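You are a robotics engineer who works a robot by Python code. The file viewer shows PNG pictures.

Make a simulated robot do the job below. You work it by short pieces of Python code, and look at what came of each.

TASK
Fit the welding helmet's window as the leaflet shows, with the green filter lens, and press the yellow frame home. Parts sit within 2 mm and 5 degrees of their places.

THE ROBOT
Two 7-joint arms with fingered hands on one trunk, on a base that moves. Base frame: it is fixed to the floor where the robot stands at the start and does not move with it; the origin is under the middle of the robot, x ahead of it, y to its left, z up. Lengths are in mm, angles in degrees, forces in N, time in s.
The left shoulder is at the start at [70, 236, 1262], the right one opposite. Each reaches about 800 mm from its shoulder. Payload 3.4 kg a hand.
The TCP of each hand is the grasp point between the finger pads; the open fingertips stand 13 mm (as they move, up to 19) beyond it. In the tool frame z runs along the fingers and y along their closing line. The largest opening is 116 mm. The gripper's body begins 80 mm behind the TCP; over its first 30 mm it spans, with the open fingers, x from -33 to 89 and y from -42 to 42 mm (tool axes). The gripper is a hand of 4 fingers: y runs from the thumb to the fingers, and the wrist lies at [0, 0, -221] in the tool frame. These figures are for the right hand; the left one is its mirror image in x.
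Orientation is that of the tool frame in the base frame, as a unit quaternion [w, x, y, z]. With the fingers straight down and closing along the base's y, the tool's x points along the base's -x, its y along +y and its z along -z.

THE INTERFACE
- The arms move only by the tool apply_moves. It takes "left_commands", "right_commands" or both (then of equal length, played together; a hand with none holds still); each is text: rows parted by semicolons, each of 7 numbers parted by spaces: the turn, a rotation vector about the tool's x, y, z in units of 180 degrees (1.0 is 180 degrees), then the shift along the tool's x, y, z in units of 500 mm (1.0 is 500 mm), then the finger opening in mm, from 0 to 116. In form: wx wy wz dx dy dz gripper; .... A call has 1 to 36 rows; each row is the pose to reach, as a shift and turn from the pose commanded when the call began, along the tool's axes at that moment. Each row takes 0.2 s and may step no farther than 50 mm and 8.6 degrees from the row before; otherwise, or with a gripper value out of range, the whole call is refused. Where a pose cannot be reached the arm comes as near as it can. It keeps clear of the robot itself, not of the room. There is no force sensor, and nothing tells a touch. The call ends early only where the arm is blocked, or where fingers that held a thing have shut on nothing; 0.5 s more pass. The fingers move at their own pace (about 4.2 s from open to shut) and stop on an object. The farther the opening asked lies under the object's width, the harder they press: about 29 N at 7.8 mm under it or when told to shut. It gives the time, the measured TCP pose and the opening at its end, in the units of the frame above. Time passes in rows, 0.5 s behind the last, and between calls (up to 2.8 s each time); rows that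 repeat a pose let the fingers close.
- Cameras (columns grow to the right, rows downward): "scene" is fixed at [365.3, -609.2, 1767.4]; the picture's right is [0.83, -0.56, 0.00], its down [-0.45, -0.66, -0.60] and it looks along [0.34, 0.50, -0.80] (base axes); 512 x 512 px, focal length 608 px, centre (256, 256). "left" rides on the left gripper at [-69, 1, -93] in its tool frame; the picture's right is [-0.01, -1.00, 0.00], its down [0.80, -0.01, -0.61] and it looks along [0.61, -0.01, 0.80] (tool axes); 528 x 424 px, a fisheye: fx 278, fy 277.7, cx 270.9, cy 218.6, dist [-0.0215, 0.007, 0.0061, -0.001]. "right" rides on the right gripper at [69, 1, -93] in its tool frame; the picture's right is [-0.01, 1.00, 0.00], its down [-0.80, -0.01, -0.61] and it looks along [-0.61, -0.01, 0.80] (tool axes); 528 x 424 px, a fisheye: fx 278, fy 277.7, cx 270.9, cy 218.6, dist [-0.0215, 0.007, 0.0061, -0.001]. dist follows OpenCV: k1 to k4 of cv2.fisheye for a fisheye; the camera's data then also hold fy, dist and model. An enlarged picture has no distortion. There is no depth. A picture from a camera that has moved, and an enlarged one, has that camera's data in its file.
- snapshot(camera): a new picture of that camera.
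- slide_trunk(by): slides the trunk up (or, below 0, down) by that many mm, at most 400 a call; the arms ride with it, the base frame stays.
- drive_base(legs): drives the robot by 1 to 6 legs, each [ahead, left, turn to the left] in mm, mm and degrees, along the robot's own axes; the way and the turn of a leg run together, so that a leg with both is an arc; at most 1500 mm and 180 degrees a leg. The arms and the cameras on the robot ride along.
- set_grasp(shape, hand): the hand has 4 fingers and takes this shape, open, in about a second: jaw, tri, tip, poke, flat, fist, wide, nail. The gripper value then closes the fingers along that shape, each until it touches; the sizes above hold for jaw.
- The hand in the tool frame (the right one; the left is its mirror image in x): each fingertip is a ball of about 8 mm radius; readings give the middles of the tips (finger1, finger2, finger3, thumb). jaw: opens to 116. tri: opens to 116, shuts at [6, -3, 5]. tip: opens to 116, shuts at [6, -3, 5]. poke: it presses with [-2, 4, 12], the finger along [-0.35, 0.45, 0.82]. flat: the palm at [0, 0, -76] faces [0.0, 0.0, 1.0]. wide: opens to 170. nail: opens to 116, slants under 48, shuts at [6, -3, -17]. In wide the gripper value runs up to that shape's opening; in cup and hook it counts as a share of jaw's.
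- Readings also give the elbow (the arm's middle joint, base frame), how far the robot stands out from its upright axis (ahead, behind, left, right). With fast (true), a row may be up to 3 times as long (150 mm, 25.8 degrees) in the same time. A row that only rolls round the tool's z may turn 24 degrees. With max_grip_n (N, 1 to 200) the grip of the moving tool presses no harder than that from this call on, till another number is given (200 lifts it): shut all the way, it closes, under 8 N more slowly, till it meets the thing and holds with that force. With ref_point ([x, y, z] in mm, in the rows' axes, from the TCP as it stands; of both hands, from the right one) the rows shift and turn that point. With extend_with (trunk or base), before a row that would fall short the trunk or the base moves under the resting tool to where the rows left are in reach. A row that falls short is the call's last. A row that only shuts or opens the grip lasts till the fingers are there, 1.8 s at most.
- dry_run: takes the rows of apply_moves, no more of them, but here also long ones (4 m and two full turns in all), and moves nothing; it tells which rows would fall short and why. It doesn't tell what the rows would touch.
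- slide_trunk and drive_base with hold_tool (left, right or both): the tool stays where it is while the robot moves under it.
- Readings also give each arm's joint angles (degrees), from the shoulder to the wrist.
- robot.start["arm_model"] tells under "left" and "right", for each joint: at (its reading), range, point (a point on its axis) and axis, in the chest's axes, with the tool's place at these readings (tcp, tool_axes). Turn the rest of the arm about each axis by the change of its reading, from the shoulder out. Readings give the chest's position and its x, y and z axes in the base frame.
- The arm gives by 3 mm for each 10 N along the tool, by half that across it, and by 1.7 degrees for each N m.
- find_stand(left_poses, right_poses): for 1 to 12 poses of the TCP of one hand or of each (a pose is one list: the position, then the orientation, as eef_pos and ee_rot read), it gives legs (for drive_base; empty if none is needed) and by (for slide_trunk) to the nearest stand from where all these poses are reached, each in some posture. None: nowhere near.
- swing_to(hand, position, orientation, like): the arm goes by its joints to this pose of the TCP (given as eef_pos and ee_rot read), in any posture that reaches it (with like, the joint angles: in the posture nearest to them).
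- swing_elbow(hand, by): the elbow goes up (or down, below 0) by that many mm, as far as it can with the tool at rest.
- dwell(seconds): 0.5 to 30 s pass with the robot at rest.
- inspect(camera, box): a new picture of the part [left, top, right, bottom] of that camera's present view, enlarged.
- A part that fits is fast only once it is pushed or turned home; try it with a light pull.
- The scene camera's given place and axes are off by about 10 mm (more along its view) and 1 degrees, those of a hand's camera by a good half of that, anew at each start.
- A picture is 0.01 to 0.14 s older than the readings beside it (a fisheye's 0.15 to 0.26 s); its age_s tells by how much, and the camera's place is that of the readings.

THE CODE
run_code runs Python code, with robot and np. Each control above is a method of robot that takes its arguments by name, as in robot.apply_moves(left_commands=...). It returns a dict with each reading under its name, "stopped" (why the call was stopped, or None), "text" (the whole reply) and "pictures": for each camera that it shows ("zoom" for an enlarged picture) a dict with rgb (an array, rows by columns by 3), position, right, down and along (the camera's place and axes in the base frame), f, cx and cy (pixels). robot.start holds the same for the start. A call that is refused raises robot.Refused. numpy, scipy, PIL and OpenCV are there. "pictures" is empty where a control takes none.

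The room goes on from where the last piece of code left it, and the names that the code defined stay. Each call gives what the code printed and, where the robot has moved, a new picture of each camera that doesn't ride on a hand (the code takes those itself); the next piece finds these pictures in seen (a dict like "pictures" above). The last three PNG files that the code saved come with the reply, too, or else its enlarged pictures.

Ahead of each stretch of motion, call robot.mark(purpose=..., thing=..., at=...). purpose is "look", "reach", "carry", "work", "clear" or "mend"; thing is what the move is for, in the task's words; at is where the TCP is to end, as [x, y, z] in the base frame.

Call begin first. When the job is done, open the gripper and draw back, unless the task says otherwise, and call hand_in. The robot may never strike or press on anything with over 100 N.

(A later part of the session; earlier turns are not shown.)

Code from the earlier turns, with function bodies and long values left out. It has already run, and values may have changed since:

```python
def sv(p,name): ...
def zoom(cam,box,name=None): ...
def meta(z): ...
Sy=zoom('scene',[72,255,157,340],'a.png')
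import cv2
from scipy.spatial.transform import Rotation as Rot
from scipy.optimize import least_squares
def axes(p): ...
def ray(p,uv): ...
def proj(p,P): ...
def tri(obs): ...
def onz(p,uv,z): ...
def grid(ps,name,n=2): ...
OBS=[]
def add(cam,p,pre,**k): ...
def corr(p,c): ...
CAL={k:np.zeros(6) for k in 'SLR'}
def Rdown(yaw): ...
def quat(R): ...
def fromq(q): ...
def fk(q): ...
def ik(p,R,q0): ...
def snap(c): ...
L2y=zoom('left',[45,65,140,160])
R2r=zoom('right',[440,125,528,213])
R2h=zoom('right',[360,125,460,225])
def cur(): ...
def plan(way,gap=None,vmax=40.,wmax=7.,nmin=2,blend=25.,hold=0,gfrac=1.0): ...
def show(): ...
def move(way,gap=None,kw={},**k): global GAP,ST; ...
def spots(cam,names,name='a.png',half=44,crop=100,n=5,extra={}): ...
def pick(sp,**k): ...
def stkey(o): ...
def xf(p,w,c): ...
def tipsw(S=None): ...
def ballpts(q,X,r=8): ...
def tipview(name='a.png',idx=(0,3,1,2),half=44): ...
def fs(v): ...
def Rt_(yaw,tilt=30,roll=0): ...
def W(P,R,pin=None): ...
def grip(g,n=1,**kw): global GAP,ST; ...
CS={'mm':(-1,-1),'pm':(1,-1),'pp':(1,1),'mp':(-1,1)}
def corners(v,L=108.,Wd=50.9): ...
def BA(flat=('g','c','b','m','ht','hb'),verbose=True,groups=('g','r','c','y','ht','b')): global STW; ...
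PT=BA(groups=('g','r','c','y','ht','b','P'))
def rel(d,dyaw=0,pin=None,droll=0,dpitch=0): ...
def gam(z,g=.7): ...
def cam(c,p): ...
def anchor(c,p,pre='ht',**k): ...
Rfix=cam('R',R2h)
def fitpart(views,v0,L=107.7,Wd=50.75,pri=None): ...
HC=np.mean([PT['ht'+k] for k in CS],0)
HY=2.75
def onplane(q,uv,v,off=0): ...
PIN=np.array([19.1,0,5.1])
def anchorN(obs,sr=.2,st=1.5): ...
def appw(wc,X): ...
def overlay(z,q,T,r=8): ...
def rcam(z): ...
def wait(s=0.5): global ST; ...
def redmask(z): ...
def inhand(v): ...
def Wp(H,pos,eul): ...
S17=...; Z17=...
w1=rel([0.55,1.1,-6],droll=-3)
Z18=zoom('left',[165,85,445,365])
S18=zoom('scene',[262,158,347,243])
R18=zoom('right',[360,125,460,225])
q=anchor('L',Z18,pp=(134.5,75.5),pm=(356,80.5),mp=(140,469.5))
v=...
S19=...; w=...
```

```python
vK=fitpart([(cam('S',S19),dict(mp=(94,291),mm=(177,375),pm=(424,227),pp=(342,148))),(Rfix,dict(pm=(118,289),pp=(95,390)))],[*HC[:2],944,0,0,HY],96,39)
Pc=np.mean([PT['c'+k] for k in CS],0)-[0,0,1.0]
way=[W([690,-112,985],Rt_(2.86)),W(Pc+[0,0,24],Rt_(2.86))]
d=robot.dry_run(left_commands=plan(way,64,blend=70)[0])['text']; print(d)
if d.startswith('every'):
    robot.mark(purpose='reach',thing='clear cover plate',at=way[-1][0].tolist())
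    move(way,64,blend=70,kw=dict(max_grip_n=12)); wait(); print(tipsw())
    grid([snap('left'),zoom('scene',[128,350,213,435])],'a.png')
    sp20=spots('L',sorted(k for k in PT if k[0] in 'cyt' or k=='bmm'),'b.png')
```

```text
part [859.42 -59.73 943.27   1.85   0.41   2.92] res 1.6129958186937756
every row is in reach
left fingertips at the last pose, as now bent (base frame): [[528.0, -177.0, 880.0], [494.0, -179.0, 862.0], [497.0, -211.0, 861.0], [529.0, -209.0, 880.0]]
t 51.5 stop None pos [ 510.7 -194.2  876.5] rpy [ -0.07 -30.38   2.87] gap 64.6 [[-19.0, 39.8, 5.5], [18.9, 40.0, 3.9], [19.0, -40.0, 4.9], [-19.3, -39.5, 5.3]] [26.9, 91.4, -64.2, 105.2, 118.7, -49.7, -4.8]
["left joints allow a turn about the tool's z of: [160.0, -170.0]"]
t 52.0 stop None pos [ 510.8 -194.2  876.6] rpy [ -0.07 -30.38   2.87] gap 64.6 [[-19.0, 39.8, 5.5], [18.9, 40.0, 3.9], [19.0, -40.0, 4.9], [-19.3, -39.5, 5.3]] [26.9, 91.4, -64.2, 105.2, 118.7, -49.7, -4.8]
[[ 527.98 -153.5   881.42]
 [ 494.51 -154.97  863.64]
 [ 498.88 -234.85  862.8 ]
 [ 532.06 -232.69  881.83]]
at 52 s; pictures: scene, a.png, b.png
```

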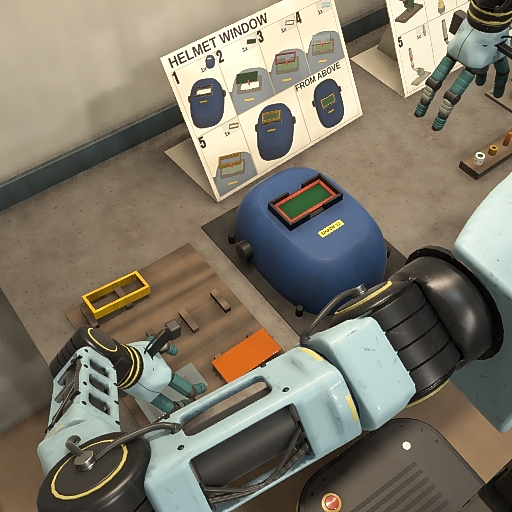

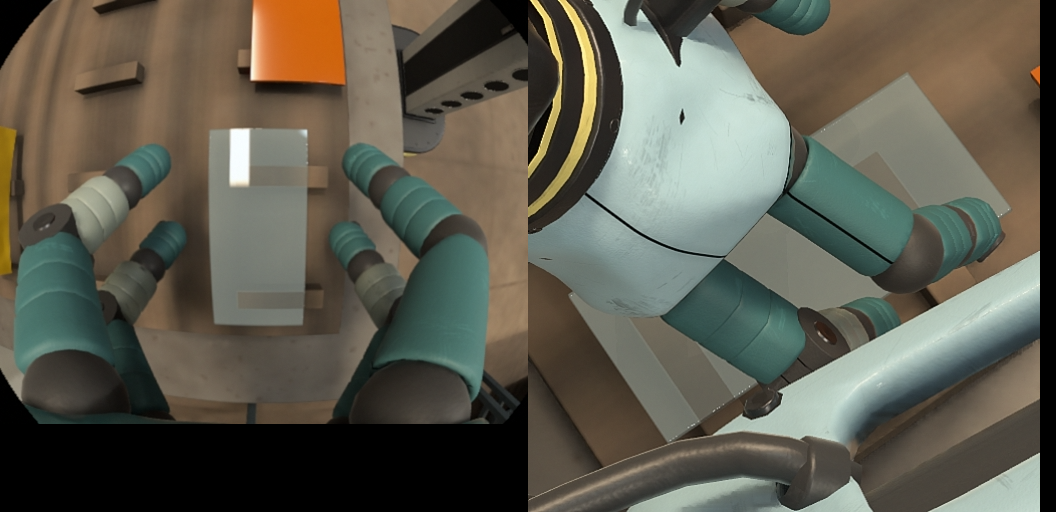

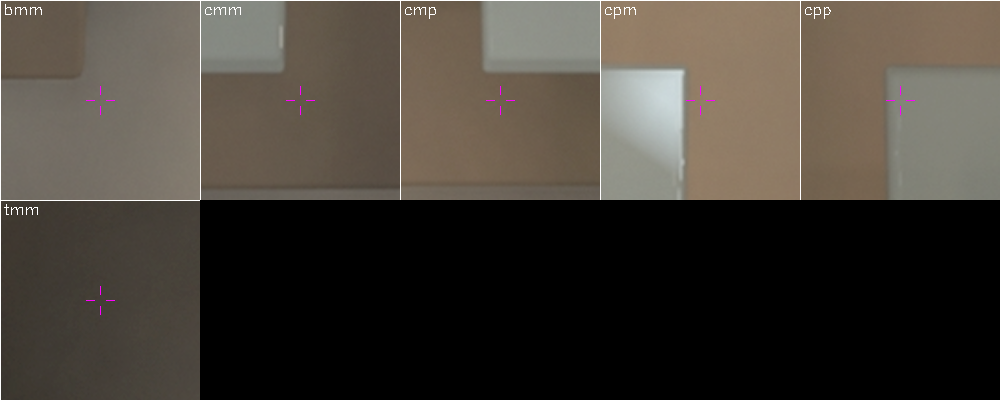

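```python
n=len(OBS); pick(sp20,bmm=(83,77),cmm=(284,72),cmp=(484,72),cpm=(685,68),cpp=(886,67))
wc=anchorN([(o[1],PT[o[2]],o[3]) for o in OBS[n:]])
def pinw(): p,R=cur(); return p+R.apply(PIN)
e=appw(wc,pinw())-Pc; print(e)
w=rel(-e+[-0.4,0.3,-0.4]); robot.mark(purpose='reach',thing='clear cover plate',at=w[0].tolist())
move([w],58,vmax=10); wait()
sp21=spots('L',['cmm','cmp','cpm','cpp','opp'],'b.png'); grid([zoom('left',[125,85,400,360])],'a.png',1)
```

```text
anchor [-0.11  0.06  0.12 -1.38 -0.57  0.19] res 0.8366408899252065
[ 0.12 -0.09 23.61]
t 53.3 stop None pos [ 509.3 -192.9  851.3] rpy [ -0.07 -30.38   2.87] gap 57.5 [[-19.2, 36.7, 3.6], [18.8, 36.0, 4.1], [19.0, -36.7, 5.4], [-18.3, -36.1, 3.5]] [25.6, 87.8, -65.1, 101.3, 117.9, -48.5, -6.6]
["left joints allow a turn about the tool's z of: [160.0, -170.0]"]
t 53.8 stop None pos [ 509.2 -193.   851.3] rpy [ -0.07 -30.38   2.87] gap 57.5 [[-19.2, 36.7, 3.6], [18.8, 36.0, 4.1], [19.0, -36.7, 5.4], [-18.3, -36.1, 3.5]] [25.6, 87.8, -65.1, 101.4, 117.9, -48.4, -6.5]
at 54 s; pictures: scene, b.png, a.png
```

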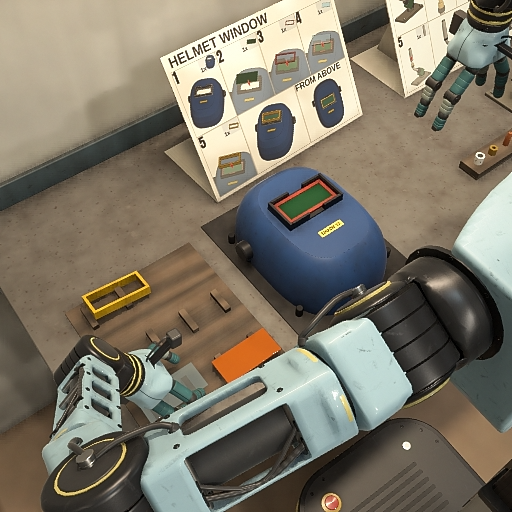

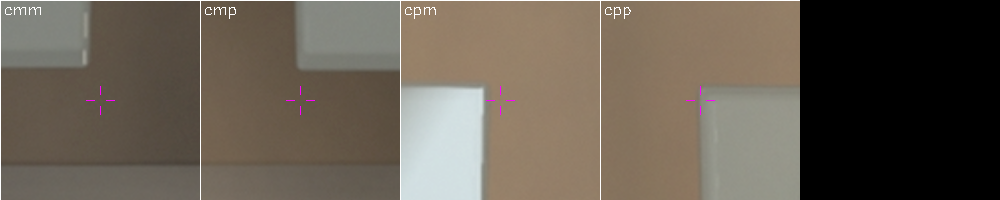

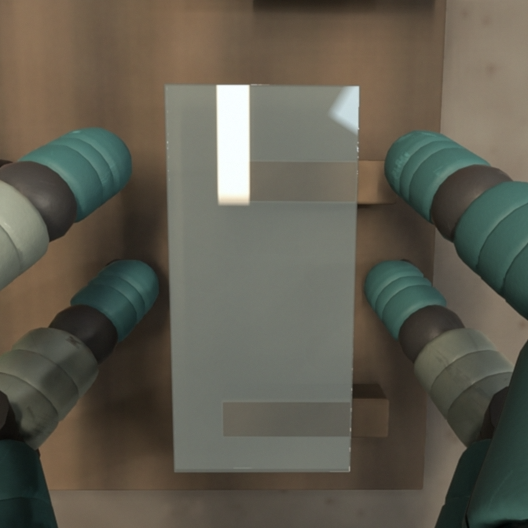

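```python
n=len(OBS); pick(sp21,cmm=(88,68),cmp=(297,70),cpm=(489,86),cpp=(700,85))
wc=anchorN([(o[1],PT[o[2]],o[3]) for o in OBS[n:]]); e=appw(wc,pinw())-Pc; print(e, appw(wc,tipsw())[1:3]-Pc)
```

```text
anchor [-0.07  0.05  0.07 -0.77 -0.22  1.19] res 0.4001588013129549
[-0.87  1.58 -0.69] [[ -2.94  37.52   0.24]
 [  1.23 -35.06  -0.82]]
at 54 s; pictures: none, as the robot has not moved
```

```python
w=rel([0.5,-0.5,0.2]); row=plan([w],44,nmin=1)[0].split(';')[-1]
ST=robot.apply_moves(left_commands=';'.join([row]*3),max_grip_n=12); GAP=44; show()
w=rel([0,0,18]); robot.mark(purpose='carry',thing='clear cover plate',at=w[0].tolist())
ft=np.array(ST['left_fingertips'])
if 61.5<ft[1,1]-ft[2,1]<66.5:
    move([w],vmax=8)
grid([zoom('left',[125,85,400,360]),zoom('right',[440,70,528,158])],'a.png')
```

```text
t 55.6 stop None pos [ 509.1 -194.6  852. ] rpy [ -0.1  -30.27   2.99] gap 44.5 [[-18.6, 30.2, 4.5], [18.6, 31.1, 5.7], [19.2, -31.6, 5.0], [-19.2, -29.6, 4.4]] [25.5, 88.0, -65.1, 101.6, 117.9, -48.3, -6.5]
["left joints allow a turn about the tool's z of: [160.0, -170.0]"]
t 57.1 stop None pos [ 508.4 -194.9  869.9] rpy [ -0.1  -30.27   2.99] gap 44.5 [[-18.6, 30.2, 4.5], [18.7, 32.5, 5.1], [18.4, -30.9, 4.5], [-19.2, -29.6, 4.4]] [26.2, 90.5, -64.1, 104.2, 118.6, -49.4, -5.4]
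["left joints allow a turn about the tool's z of: [160.0, -170.0]"]
at 57 s; pictures: scene, a.png
```

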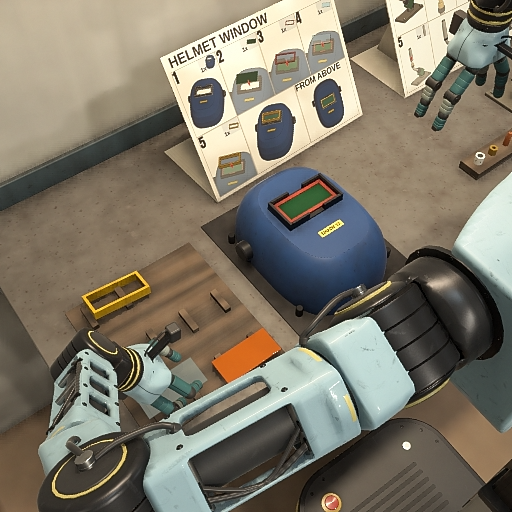

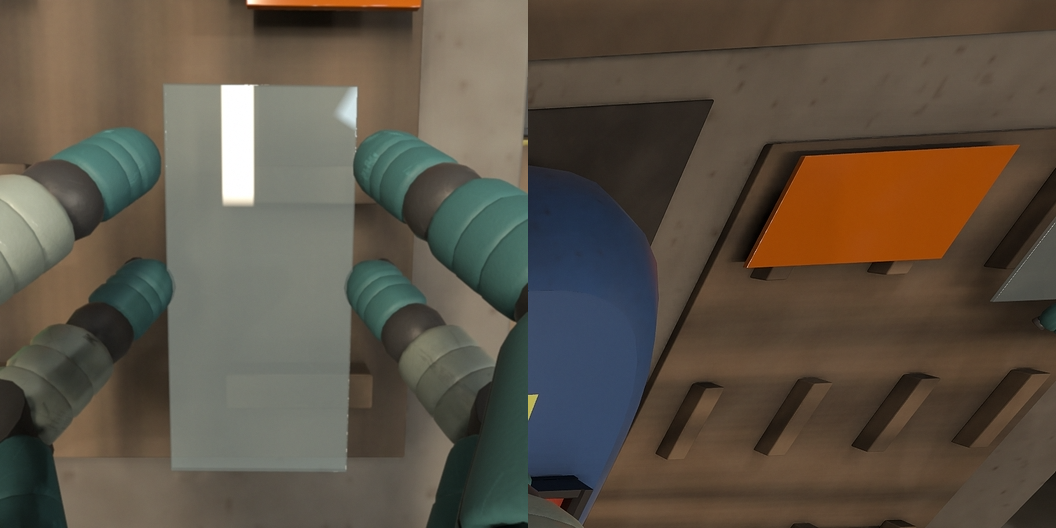

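```python
Z22=zoom('left',[125,85,400,360])
v=fitpart([(corr(Z22,CAL['L']),dict(pp=(163.5,84.5),pm=(358,86.5),mm=(347,472),mp=(171.5,471)))],[*Pc,0,0,3],107.4,50.6)
H=inhand(v)
way=[Wp(H,[670,-120,988],[0,0,HY]),Wp(H,[835,-66,988],[0,0,HY]),Wp(H,[HC[0],HC[1],972],[0,0,HY]),Wp(H,[HC[0],HC[1],960],[0,0,HY])]
print(way[-1][0],(way[-1][1]*Rdown(0).inv()).as_euler('xyz',degrees=True))
d=robot.dry_run(left_commands=plan(way,vmax=34,blend=70)[0])['text']; print(d)
if d.startswith('every'):
    robot.mark(purpose='carry',thing='clear cover plate',at=way[-1][0].tolist())
    move(way,vmax=34,blend=70); wait()
    Z23=zoom('left',[125,85,400,360]); S23=zoom('scene',[262,158,347,243]); R23=zoom('right',[360,125,460,225]); grid([gam(Z23),gam(S23),gam(R23)],'a.png')
```

```text
part [ 495.88 -196.06  858.24   -0.53    0.12    2.61] res 0.1641962054686701
[872.17 -58.65 971.69] [  0.51 -30.39   2.83]
every row is in reach
left fingertips at the last pose, as now bent (base frame): [[891.0, -27.0, 976.0], [858.0, -27.0, 957.0], [861.0, -90.0, 957.0], [894.0, -87.0, 976.0]]
t 62.2 stop None pos [873.2 -57.7 972.6] rpy [  0.22 -30.38   2.67] gap 44.1 [[-18.6, 30.2, 4.5], [19.1, 31.4, 3.7], [18.4, -30.9, 4.5], [-19.2, -29.6, 4.4]] [57.7, 30.3, -67.8, 97.4, 77.3, -70.4, 60.6]
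["left joints allow a turn about the tool's z of: [230.0, -110.0]"]
t 62.7 stop None pos [873.3 -57.7 972.6] rpy [  0.22 -30.38   2.67] gap 44.1 [[-18.6, 30.2, 4.5], [19.1, 31.4, 3.7], [18.4, -30.9, 4.5], [-19.2, -29.6, 4.4]] [57.7, 30.3, -67.8, 97.4, 77.3, -70.4, 60.6]
at 63 s; pictures: scene, a.png
```

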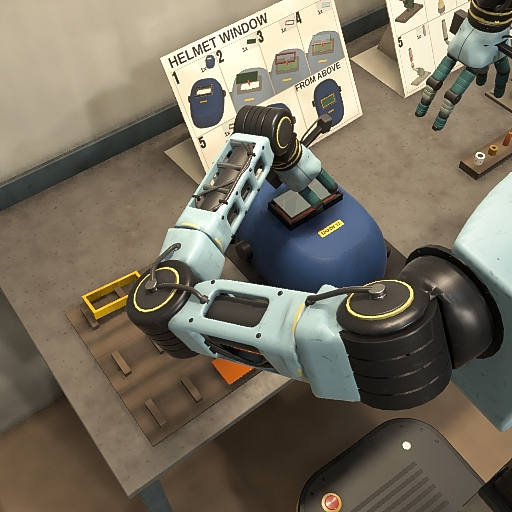

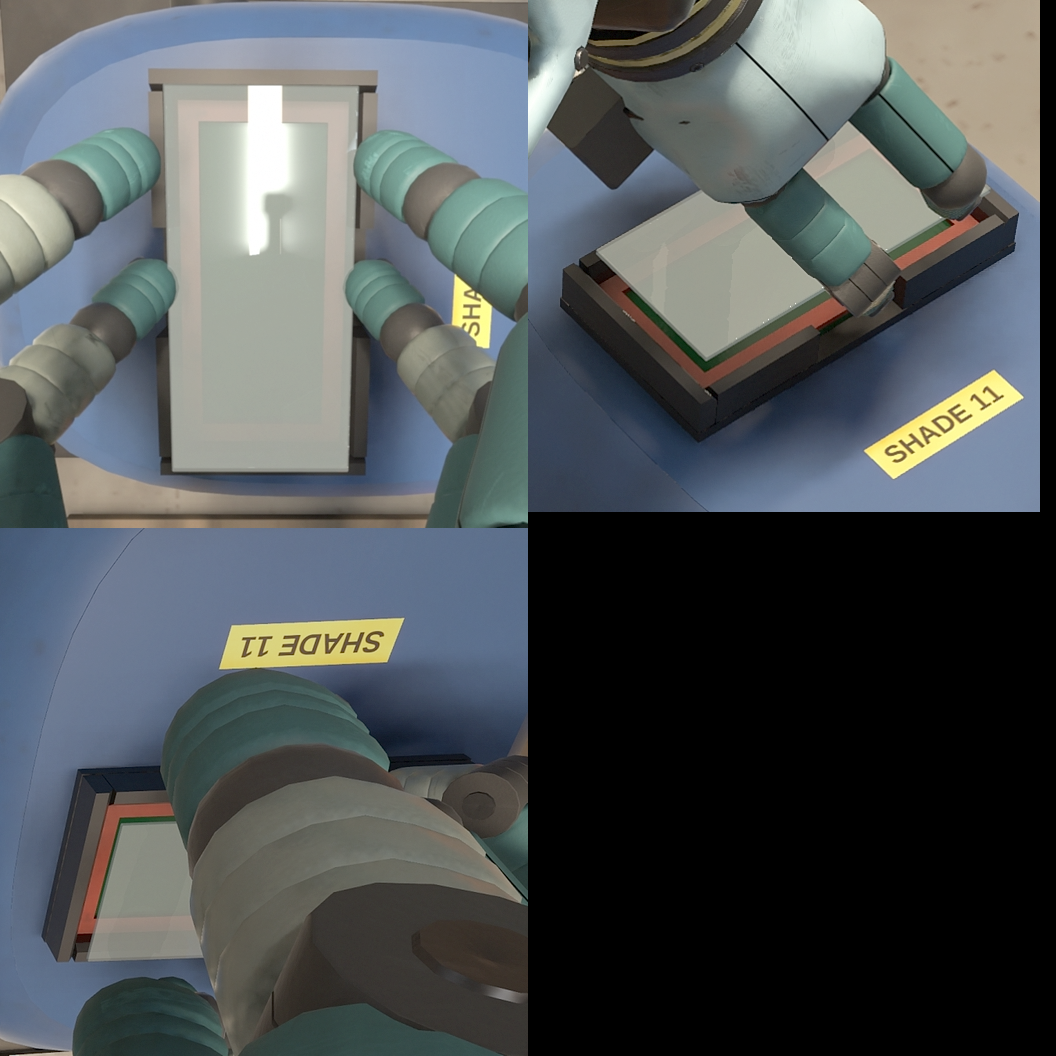

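```python
q=anchor('L',Z23,pp=(148,68.5),pm=(378,70),mm=(365,474),mp=(160,474))
v=fitpart([(q,dict(pp=(163,84.5),pm=(358.5,86),mm=(348.5,472),mp=(172,471))),(cam('S',S23),dict(mp=(68,250),mm=(177,357))),(Rfix,dict(pm=(123,296),pp=(91,432)))],[*HC[:2],960,0,0,HY],107.4,50.6)
dv=np.r_[HC[:2]-v[:2],947.6-v[2]]; print(dv)
if np.abs(dv[:2]).max()<3:
    w1=rel([dv[0],dv[1],-5],HY-v[5]); w=rel(dv,HY-v[5]); robot.mark(purpose='carry',thing='clear cover plate',at=w[0].tolist())
    move([w1,w],vmax=5,blend=4); wait()
    Z24=zoom('left',[125,85,400,360]); S24=zoom('scene',[262,158,347,243]); R24=zoom('right',[360,125,460,225]); grid([gam(Z24),gam(S24),gam(R24)],'a.png')
```

```text
anchor [-0.04  0.02  0.04 -0.39 -0.41 -0.68] res 0.3880483082325838
part [859.78 -59.66 960.45   0.53   0.11   2.65] res 1.4405083577266282
[ -0.11  -0.07 -12.85]
t 64.2 stop None pos [873.1 -58.2 958.4] rpy [  0.16 -30.38   2.93] gap 43.5 [[-18.6, 30.2, 4.5], [19.5, 31.1, 4.4], [18.4, -30.9, 4.5], [-19.2, -29.6, 4.4]] [56.5, 30.2, -68.3, 96.6, 76.4, -69.1, 60.0]
["left joints allow a turn about the tool's z of: [230.0, -140.0]"]
t 64.8 stop None pos [872.9 -58.2 958.3] rpy [  0.18 -30.27   3.27] gap 43.5 [[-18.6, 30.2, 4.5], [19.5, 31.1, 4.4], [18.4, -30.9, 4.5], [-19.2, -29.6, 4.4]] [56.5, 30.2, -68.3, 96.7, 76.3, -69.1, 60.2]
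at 65 s; pictures: scene, a.png
```

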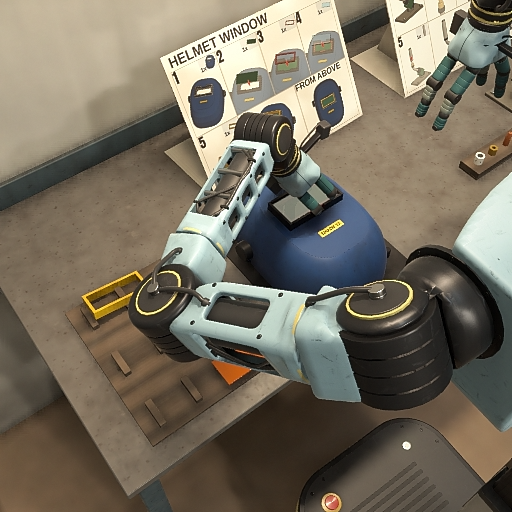

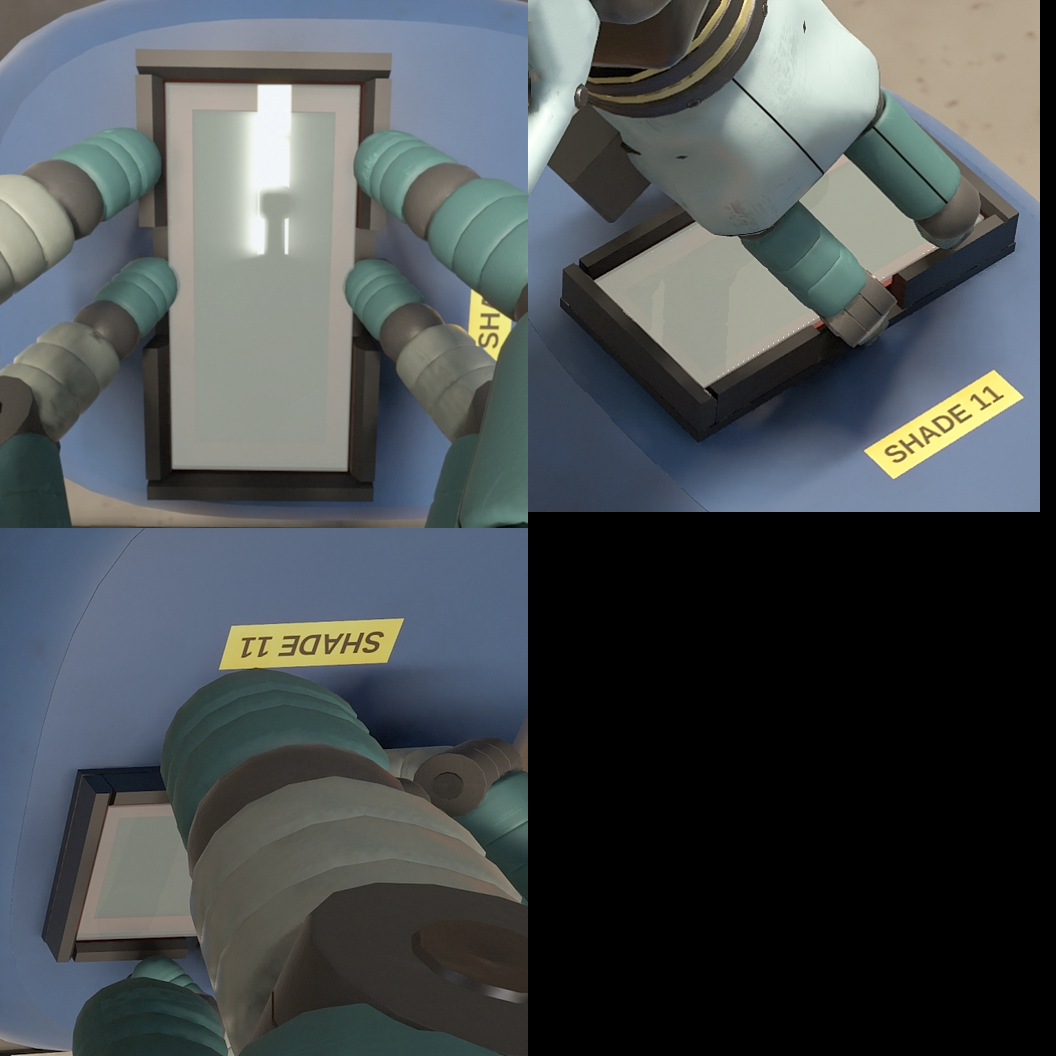

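```python
w=rel([0,0,42]); robot.mark(purpose='clear',thing='clear cover plate',at=w[0].tolist())
grip(60); move([w],70,vmax=20)
Z25=zoom('left',[155,115,365,325]); S25=zoom('scene',[262,158,347,243]); R25=zoom('right',[360,125,460,225]); grid([gam(Z25),gam(S25),gam(R25)],'a.png')
Yc=[PT['y'+k] for k in CS]
vy=least_squares(lambda v:(np.array(list(corners(v).values()))-Yc).ravel(),[506,21,852,-10,6,1]).x; print(vy)
Ryk=Rot.from_euler('xyz',vy[3:],degrees=True); ny=Ryk.apply([0,0,1])
for q_,k,uv in [(cam('S',Sy),'ymm',(145,391)),(cam('S',Sy),'ypm',(476,228)),(cam('L',L2y),'ypp',(445,247)),(cam('L',L2y),'ypm',(482,379)),(cam('R',R2r),'ypm',(277,361))]:
    s=least_squares(lambda h:proj(q_,PT[k]-h*ny)[0]-uv,[15.]); print(k,s.x,s.fun)
for uv in [(80,252),(382,112),(446,186),(143,332)]: print('inner',onplane(cam('S',Sy),uv,vy))
for uv in [(251,204),(286,185),(334,316),(368,298),(48,322),(127,436),(163,417)]: X=onz(cam('S',Sy),uv,838); print('bar',X,Ryk.inv().apply(X-vy[:3]))
```

```text
t 66.8 stop None pos [872.9 -58.1 957.9] rpy [  0.09 -30.27   3.18] gap 58.6 [[-18.7, 37.9, 4.6], [19.4, 37.1, 4.9], [19.1, -35.6, 5.3], [-18.9, -38.1, 4.9]] [56.5, 30.2, -68.3, 96.6, 76.3, -69.1, 60.1]
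["left joints allow a turn about the tool's z of: [230.0, -140.0]"]
t 68.1 stop None pos [874.7 -57.2 999.4] rpy [  0.18 -30.27   3.27] gap 69.5 [[-19.3, 42.7, 5.1], [18.9, 43.2, 4.9], [19.2, -42.8, 5.1], [-19.6, -43.1, 4.9]] [59.7, 30.4, -65.9, 99.3, 78.6, -73.5, 63.1]
["left joints allow a turn about the tool's z of: [230.0, -110.0]"]
[506.51  20.77 852.18 -10.29   5.9    1.47]
ymm [16.87] [ 0.85 -0.25]
ypm [16.51] [ 0.21 -0.04]
ypp [13.13] [-0.15  1.31]
ypm [14.44] [-0.09 -0.33]
ypm [16.4] [ 1.07 -1.08]
inner [-49.63  20.72   0.  ]
inner [49.07 19.91 -0.  ]
inner [ 49.1  -20.55   0.  ]
inner [-48.74 -20.27  -0.  ]
bar [507.31  37.77 838.  ] [  2.69  19.2  -10.72]
bar [519.1   38.01 838.  ] [14.42 18.92 -9.54]
bar [509.73 -11.64 838.  ] [  3.84 -29.48 -19.44]
bar [520.88 -11.73 838.  ] [ 14.92 -30.06 -18.38]
bar [439.46  33.96 838.  ] [-64.88  18.41 -17.96]
bar [442.01 -14.24 838.  ] [-63.57 -29.09 -26.45]
bar [453.3  -14.36 838.  ] [-52.35 -29.7  -25.38]
at 68 s; pictures: scene, a.png
```

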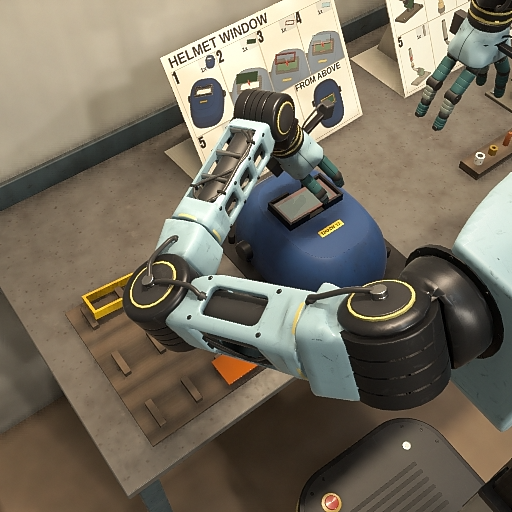

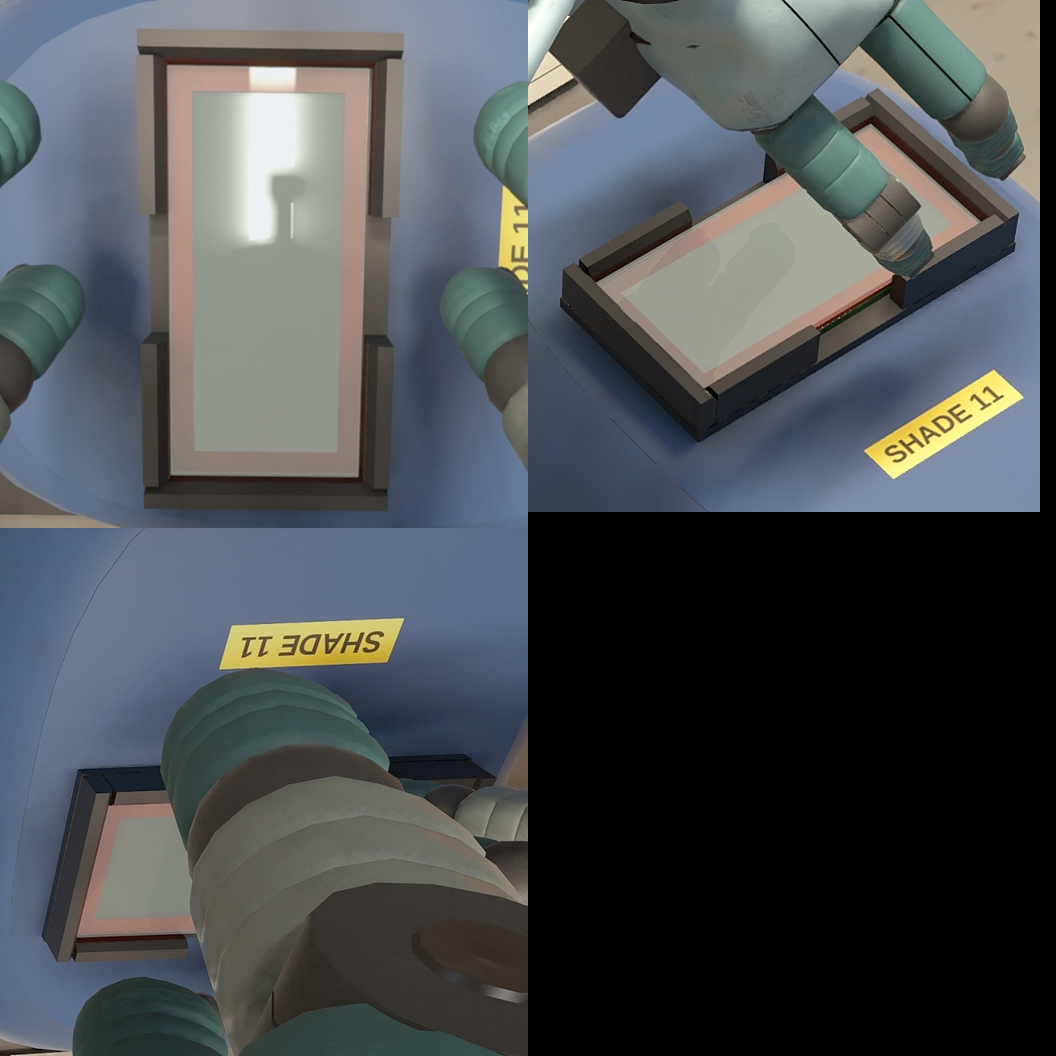

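```python
vC=fitpart([(anchor('L',Z25,pp=(136.5,28.5),pm=(404.5,33),mm=(387.5,511),mp=(144,509)),dict(pp=(166,65),pm=(370.5,68),mm=(360,477.5),mp=(171,476))),(cam('S',S25),dict(pp=(340,123))),(Rfix,dict(pp=(78,409)))],[*HC[:2],945,0,0,HY],107.4,50.6)
PIN=np.array([0,0,5.0])
Py=vy[:3]-3*ny; Rhy=Ryk*Rdown(0)
way=[W([690,-10,985],Rt_(2,12,-5)),W(Py+26*ny,Rhy)]
d=robot.dry_run(left_commands=plan(way+[W(Py,Rhy)],66,blend=70)[0])['text']; print(d)
if d.startswith('every'):
    robot.mark(purpose='reach',thing='yellow frame',at=way[-1][0].tolist())
    move(way,66,blend=70); wait(); print(tipsw())
    Z26=zoom('left',[135,25,395,285]); grid([Z26,zoom('scene',[72,255,157,340])],'a.png')
    sp26=spots('L',['ymm','ymp','ypm','ypp','bmp'],'b.png')
```

```text
anchor [-0.03  0.05 -0.03 -0.7   0.23 -0.44] res 0.40850767672043276
part [859.21 -59.23 946.09  -0.5    0.05   2.93] res 1.3460562378073746
every row is in reach
left fingertips at the last pose, as now bent (base frame): [[522.0, 63.0, 841.0], [484.0, 62.0, 845.0], [488.0, -23.0, 859.0], [526.0, -22.0, 856.0]]
t 72.2 stop None pos [509.3  24.7 880. ] rpy [-10.26   5.88   1.43] gap 66.0 [[-19.3, 40.9, 4.8], [19.3, 41.0, 4.9], [19.0, -40.9, 5.3], [-19.2, -41.4, 4.2]] [67.1, 33.4, -76.4, 45.5, 72.4, -88.3, 13.5]
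["left joints allow a turn about the tool's z of: [180.0, -160.0]"]
t 72.7 stop None pos [509.5  24.7 879.9] rpy [-10.26   5.88   1.43] gap 66.0 [[-19.3, 40.9, 4.8], [19.3, 41.0, 4.9], [19.0, -40.9, 5.3], [-19.2, -41.4, 4.2]] [67.1, 33.3, -76.4, 45.6, 72.4, -88.3, 13.5]
[[526.48  64.53 865.98]
 [488.08  63.65 869.81]
 [491.85 -16.94 883.91]
 [529.96 -16.29 881.16]]
at 73 s; pictures: scene, a.png, b.png
```

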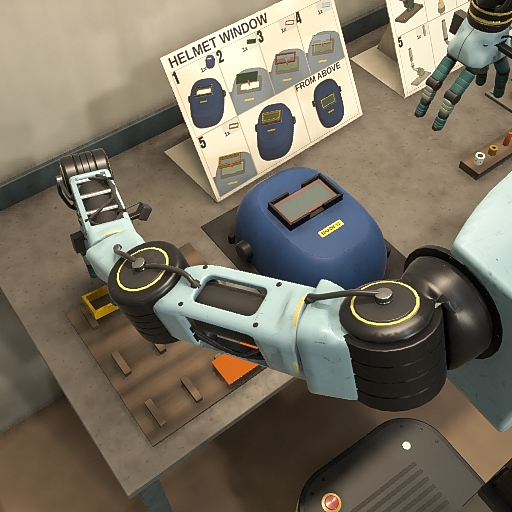

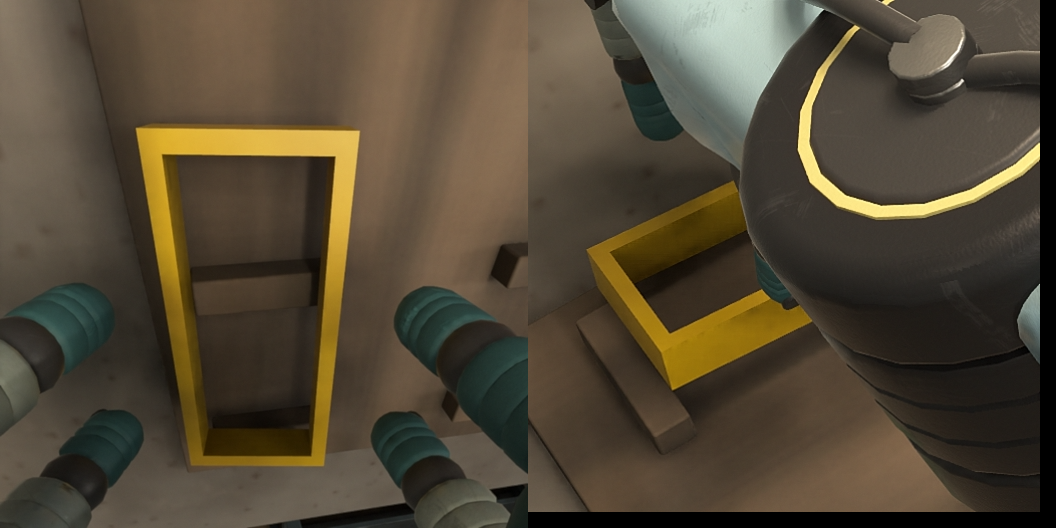

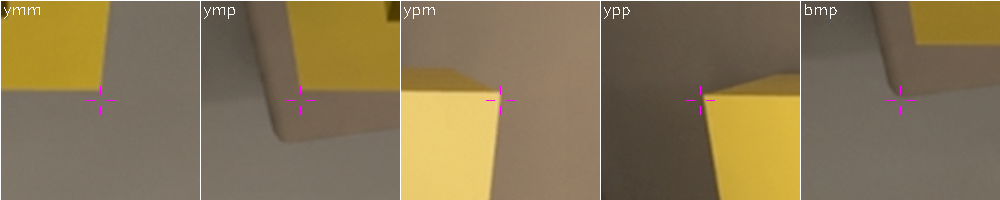

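```python
n=len(OBS); pick(sp26,ymm=(101,90),ymp=(301,89),ypm=(500,92),ypp=(703,95),bmp=(897,97))
wc=anchorN([(o[1],PT[o[2]],o[3]) for o in OBS[n:]]); e=appw(wc,pinw())-Py; print(e)
w=rel(-e); robot.mark(purpose='reach',thing='yellow frame',at=w[0].tolist())
move([w],58,vmax=11)
grip(42,n=2,max_grip_n=25)
Z27=zoom('left',[130,35,390,295])
ft=np.array(ST['left_fingertips'])
if 60<ft[1,1]-ft[2,1]<67 and 60<ft[0,1]-ft[3,1]<67:
    w=rel(24*ny+[0,1,0]); robot.mark(purpose='carry',thing='yellow frame',at=w[0].tolist())
    move([w],vmax=11)
Z28=zoom('left',[130,35,390,295]); grid([Z27,Z28],'a.png')
```

```text
anchor [-0.14 -0.11  0.06 -0.42  0.46  0.65] res 1.3265775667101138
[ 2.56  3.76 26.3 ]
t 74.1 stop None pos [506.1  21.8 853.2] rpy [-10.26   5.88   1.43] gap 57.6 [[-18.3, 36.3, 4.5], [19.3, 37.0, 4.8], [19.9, -38.0, 4.0], [-19.1, -37.4, 4.8]] [64.9, 31.4, -76.3, 41.2, 71.8, -85.2, 11.5]
["left joints allow a turn about the tool's z of: [180.0, -160.0]"]
t 75.8 stop None pos [506.2  21.9 853.1] rpy [-10.26   5.88   1.43] gap 46.5 [[-18.8, 30.7, 4.1], [18.3, 31.1, 3.5], [18.7, -30.6, 4.4], [-19.0, -30.7, 4.4]] [64.9, 31.3, -76.3, 41.2, 71.8, -85.1, 11.5]
["left joints allow a turn about the tool's z of: [180.0, -160.0]"]
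t 76.9 stop None pos [509.3  28.5 877.7] rpy [-10.26   5.88   1.43] gap 46.5 [[-18.8, 30.7, 4.1], [18.3, 31.1, 3.5], [18.7, -30.6, 4.4], [-19.0, -30.7, 4.4]] [67.0, 32.0, -75.6, 43.1, 71.6, -88.1, 12.2]
["left joints allow a turn about the tool's z of: [180.0, -160.0]"]
at 77 s; pictures: scene, a.png
```

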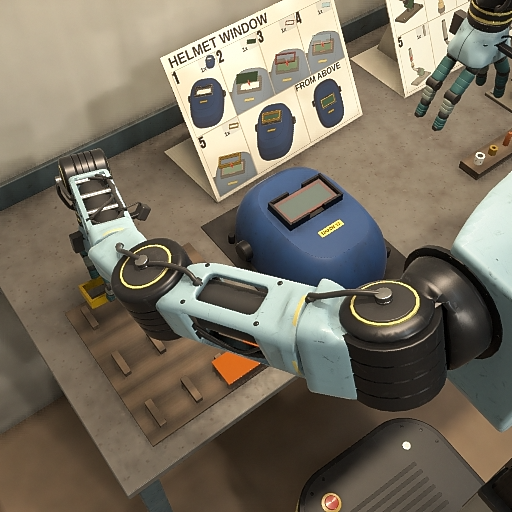

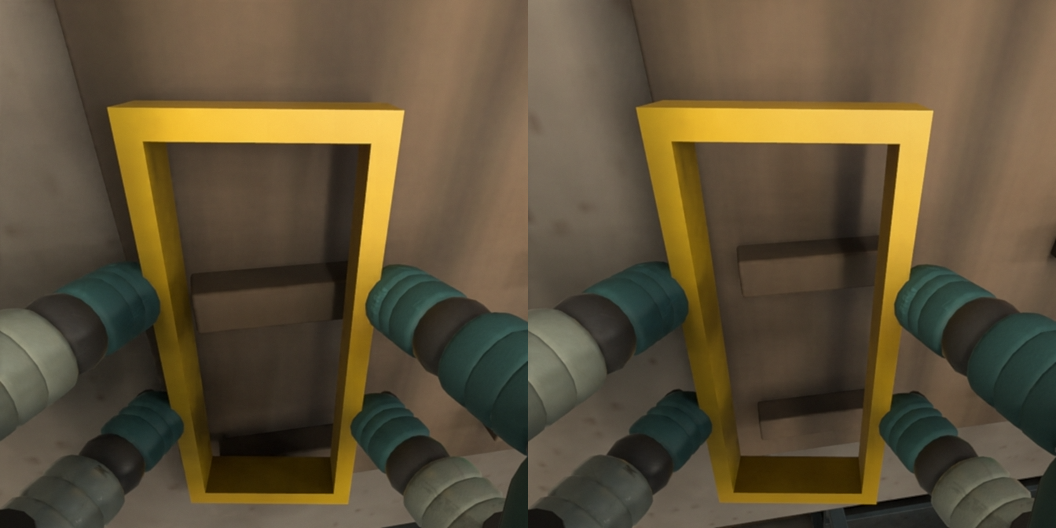

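```python
v=fitpart([(corr(Z28,CAL['L']),dict(pp=(107.5,106.5),pm=(405.5,110.5),mm=(348.5,504),mp=(191.5,503)))],vy+[2,5,24,0,0,0],107.94,51.12)
H=inhand(v); print(H[0])
way=[Wp(H,[670,-15,1000],[-4,2,2]),Wp(H,[835,-54,1000],[0,0,HY]),Wp(H,[HC[0],HC[1],986],[0,0,HY]),Wp(H,[HC[0],HC[1],975],[0,0,HY])]
print(way[-1][0],(way[-1][1]*Rdown(0).inv()).as_euler('xyz',degrees=True))
d=robot.dry_run(left_commands=plan(way,vmax=36,blend=70)[0])['text']; print(d)
if d.startswith('every'):
    robot.mark(purpose='carry',thing='yellow frame',at=way[-1][0].tolist())
    move(way,vmax=36,blend=70); wait()
    Z29=zoom('left',[125,30,395,300]); S29=zoom('scene',[262,152,347,237]); R29=zoom('right',[360,125,460,225]); grid([gam(Z29),gam(S29),gam(R29)],'a.png')
```

```text
part [509.34  27.86 876.97 -10.65   5.45   1.56] res 0.41328196349758173
[-0.1  -0.51  0.82]
[859.56 -59.23 975.83] [0.4  0.45 2.7 ]
every row is in reach
left fingertips at the last pose, as now bent (base frame): [[876.0, -29.0, 972.0], [838.0, -31.0, 972.0], [840.0, -92.0, 972.0], [878.0, -90.0, 971.0]]
t 81.1 stop None pos [859.1 -61.5 975. ] rpy [0.58 0.33 2.52] gap 46.5 [[-18.8, 30.7, 4.1], [18.3, 31.1, 3.5], [18.7, -30.6, 4.4], [-19.0, -30.7, 4.4]] [70.2, 14.6, -77.3, 87.1, 69.5, -96.2, 71.1]
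["left joints allow a turn about the tool's z of: [240.0, -110.0]"]
t 81.6 stop None pos [859.  -61.5 975. ] rpy [0.58 0.33 2.52] gap 46.5 [[-18.8, 30.7, 4.1], [18.3, 31.1, 3.5], [18.7, -30.6, 4.4], [-19.0, -30.7, 4.4]] [70.1, 14.6, -77.3, 87.1, 69.5, -96.2, 71.1]
at 82 s; pictures: scene, a.png
```

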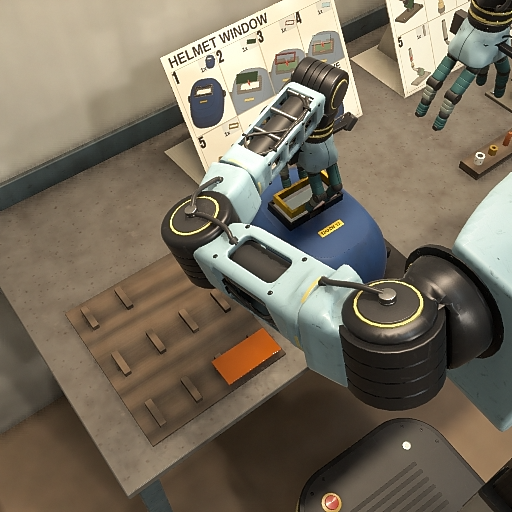

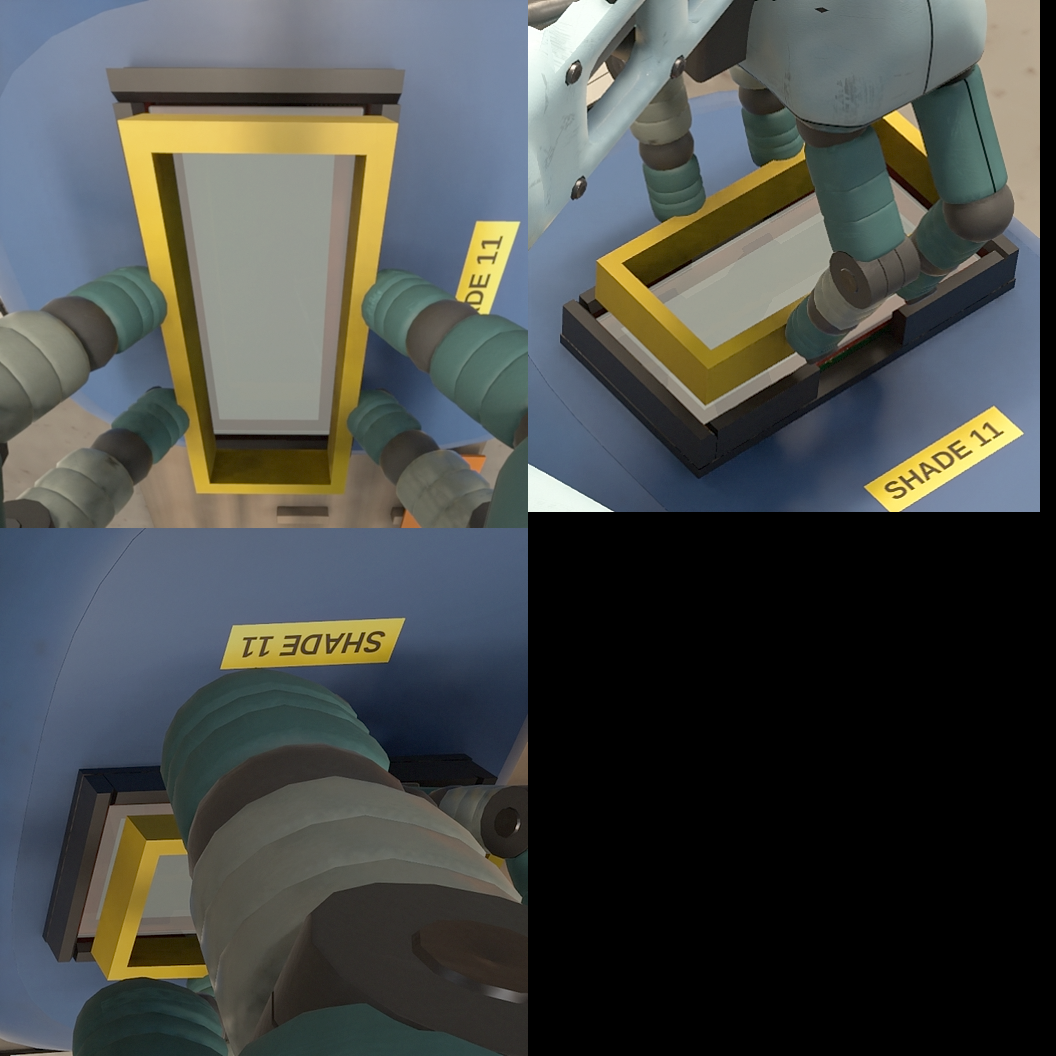

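```python
for k,x in corners(np.array([859.45,-59.6,943.9,0,0,2.9]),96,39).items(): PT['htk'+k]=x
def shifted(z):
    a=R2h['rgb'][70:160,200:420].mean(2).astype(np.float32); b=z['rgb'][70:160,200:420].mean(2).astype(np.float32)
    (dx,dy),_=cv2.phaseCorrelate(a,b); q=dict(Rfix); q['cx']+=dx;q['cy']+=dy; print('shift',round(dx,2),round(dy,2)); return q
q=anchor('L',Z29,pp=(106.5,67),pm=(406,69),kmm=(319,420),kmp=(218,419))
VL=(q,dict(pp=(116.5,119.5),pm=(398.5,122),mm=(345,494),mp=(196.5,493.5))); VS=(cam('S',S29),dict(mp=(69,259),mm=(182,365))); VR=(shifted(R29),dict(pm=(147,313),pp=(109,452)))
v0=[*HC[:2],975,0,0,HY]
fitpart([VL],v0,107.94,51.12);fitpart([VS,VR],v0,107.94,51.12);v=fitpart([VL,VS,VR],v0,107.94,51.12); print(HC)
```

```text
anchor [ 0.03  0.07  0.21 -0.77  0.29  0.14] res 1.7055244127555511
shift 1.56 0.1
part [858.76 -61.42 974.18   0.24  -0.09   2.79] res 0.04677389378252883
part [858.69 -61.8  974.58  -0.67   0.78   2.94] res 0.2202126601295049
part [858.82 -61.44 974.23  -0.21   0.24   2.81] res 1.467935614391081
[859.67 -59.73 951.17]
at 82 s; pictures: none, as the robot has not moved
```

```python
w1=rel([0.85,1.75,-4.5]); w=rel([0.85,1.75,-12.3]); robot.mark(purpose='carry',thing='yellow frame',at=w[0].tolist())
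move([w1,w],vmax=4.5,blend=3); wait()
def look3():
    Z=zoom('left',[125,30,395,300]); S=zoom('scene',[262,152,347,237]); R=zoom('right',[360,125,460,225]); grid([gam(Z),gam(S),gam(R)],'a.png'); return Z,S,R
Z30,S30,R30=look3()
```

```text
t 82.7 stop None pos [858.9 -60.1 964.6] rpy [0.58 0.33 2.52] gap 46.5 [[-18.8, 30.7, 4.1], [18.3, 31.1, 3.5], [18.7, -30.6, 4.4], [-19.0, -30.7, 4.4]] [69.3, 14.3, -77.9, 86.1, 68.6, -95.1, 70.7]
["left joints allow a turn about the tool's z of: [240.0, -110.0]"]
t 83.2 stop None pos [858.8 -60.1 964.5] rpy [0.58 0.33 2.52] gap 46.4 [[-18.8, 30.7, 4.1], [18.3, 31.1, 3.5], [18.7, -30.6, 4.4], [-19.0, -30.7, 4.4]] [69.2, 14.4, -77.9, 86.1, 68.6, -95.1, 70.7]
at 83 s; pictures: scene, a.png
```

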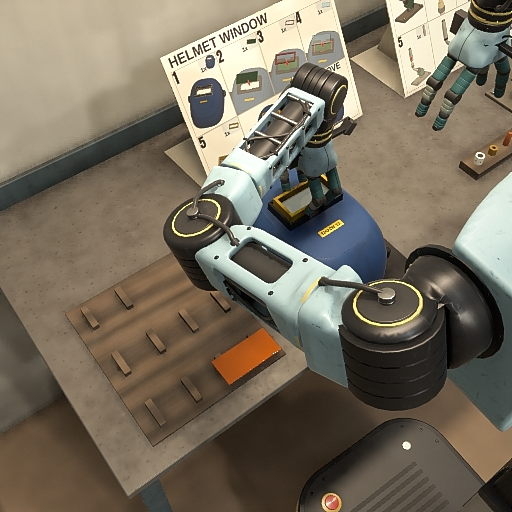

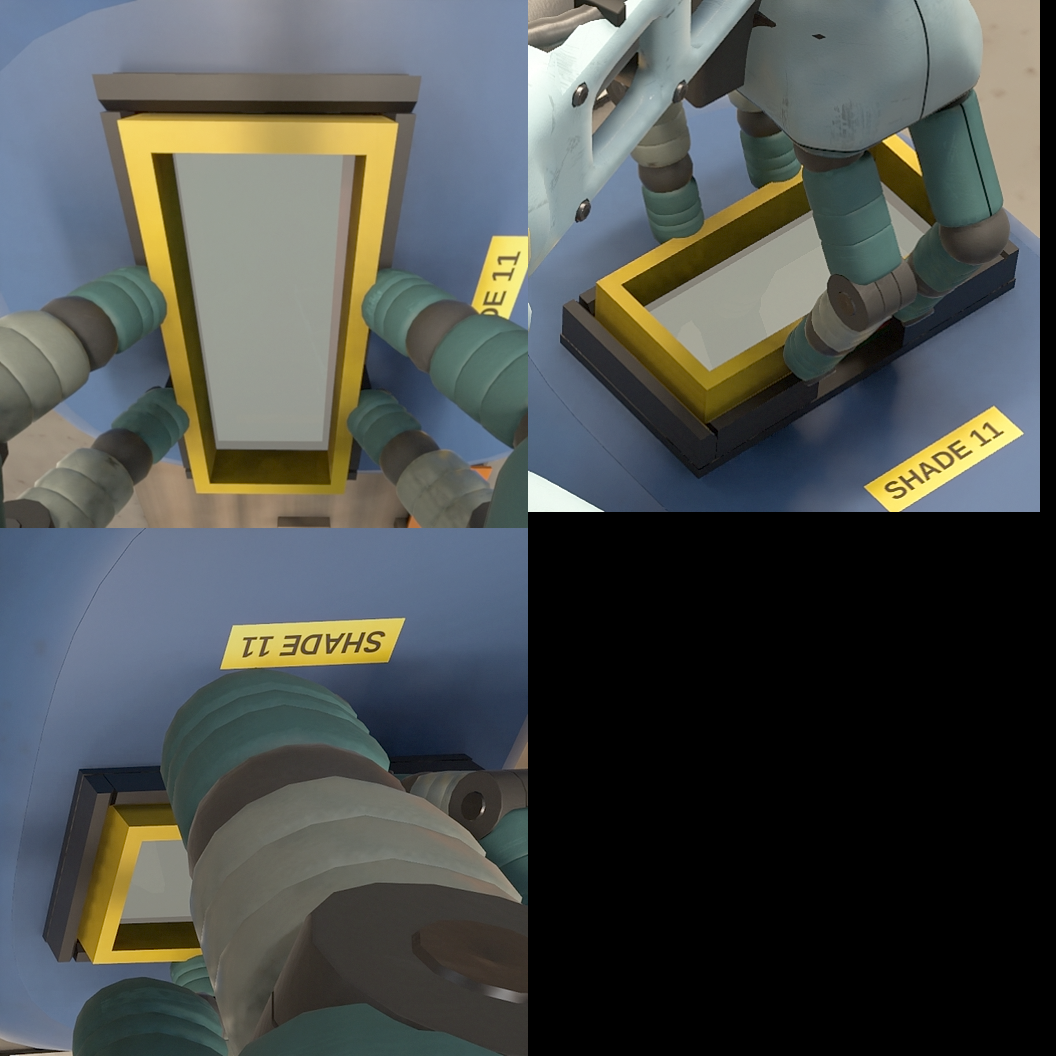

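```python
q=anchor('L',Z30,pp=(92,73),pm=(421.5,75.5),kmm=(323.5,442),kmp=(217,441))
VL=(q,dict(pp=(116.5,119.5),pm=(398.5,122),mm=(345,494),mp=(196.5,493.5))); VS=(cam('S',S30),dict(mp=(69,282),mm=(182,391))); VR=(shifted(R30),dict(pm=(128.5,298),pp=(94,436)))
fitpart([VL],v0,107.94,51.12);fitpart([VS,VR],v0,107.94,51.12);v=fitpart([VL,VS,VR],v0,107.94,51.12)
v29=np.array([858.82,-61.44,974.23,-.21,.24,2.81]); C=corners(v29,107.94,51.12)
for q_,k,a_,b_ in [(cam('S',S29),'mm',(182,365),(177,405)),(cam('S',S29),'mp',(69,259),(66,299)),(Rfix,'pm',(147,313),(126,288)),(Rfix,'pp',(109,452),(92,423))]:
    s=least_squares(lambda h:proj(q_,C[k]-[0,0,h[0]])[0]-proj(q_,C[k])[0]-(np.array(b_)-a_),[15.]); print(k,s.x,s.fun)
```

```text
anchor [ 0.02 -0.04  0.15 -0.58 -0.21  0.63] res 1.5390784631251222
shift 1.58 0.12
part [859.82 -60.46 963.27   0.3   -0.02   2.72] res 0.0467606274187915
part [859.78 -60.96 963.18   0.69   0.16   3.02] res 0.5544504372108747
part [859.83 -60.65 963.09   0.62  -0.01   2.84] res 1.6502485476358686
mm [17.52] [2.09 0.15]
mp [17.26] [1.66 0.06]
pm [16.44] [ 0.67 -0.54]
pp [16.6] [-0.16  0.1 ]
at 83 s; pictures: none, as the robot has not moved
```

```python
w=rel([0,0.5,-9]); robot.mark(purpose='work',thing='yellow frame',at=(cur()[0]+[0,0,-1]).tolist())
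move([w],vmax=3); wait()
Z31,S31,R31=look3()
```

```text
t 84.3 stop None pos [858.2 -59.4 962.6] rpy [0.69 0.21 2.52] gap 46.4 [[-18.8, 30.7, 4.1], [18.3, 31.1, 3.5], [18.7, -30.6, 4.4], [-19.0, -30.7, 4.4]] [69.0, 14.0, -77.9, 85.2, 68.4, -94.7, 70.1]
["left joints allow a turn about the tool's z of: [240.0, -120.0]"]
t 84.8 stop None pos [858.2 -59.4 962.6] rpy [0.69 0.21 2.52] gap 46.7 [[-18.8, 30.7, 4.1], [18.3, 31.1, 3.5], [18.7, -30.6, 4.4], [-19.0, -30.7, 4.4]] [69.0, 14.0, -77.9, 85.0, 68.4, -94.7, 70.0]
at 85 s; pictures: scene, a.png
```

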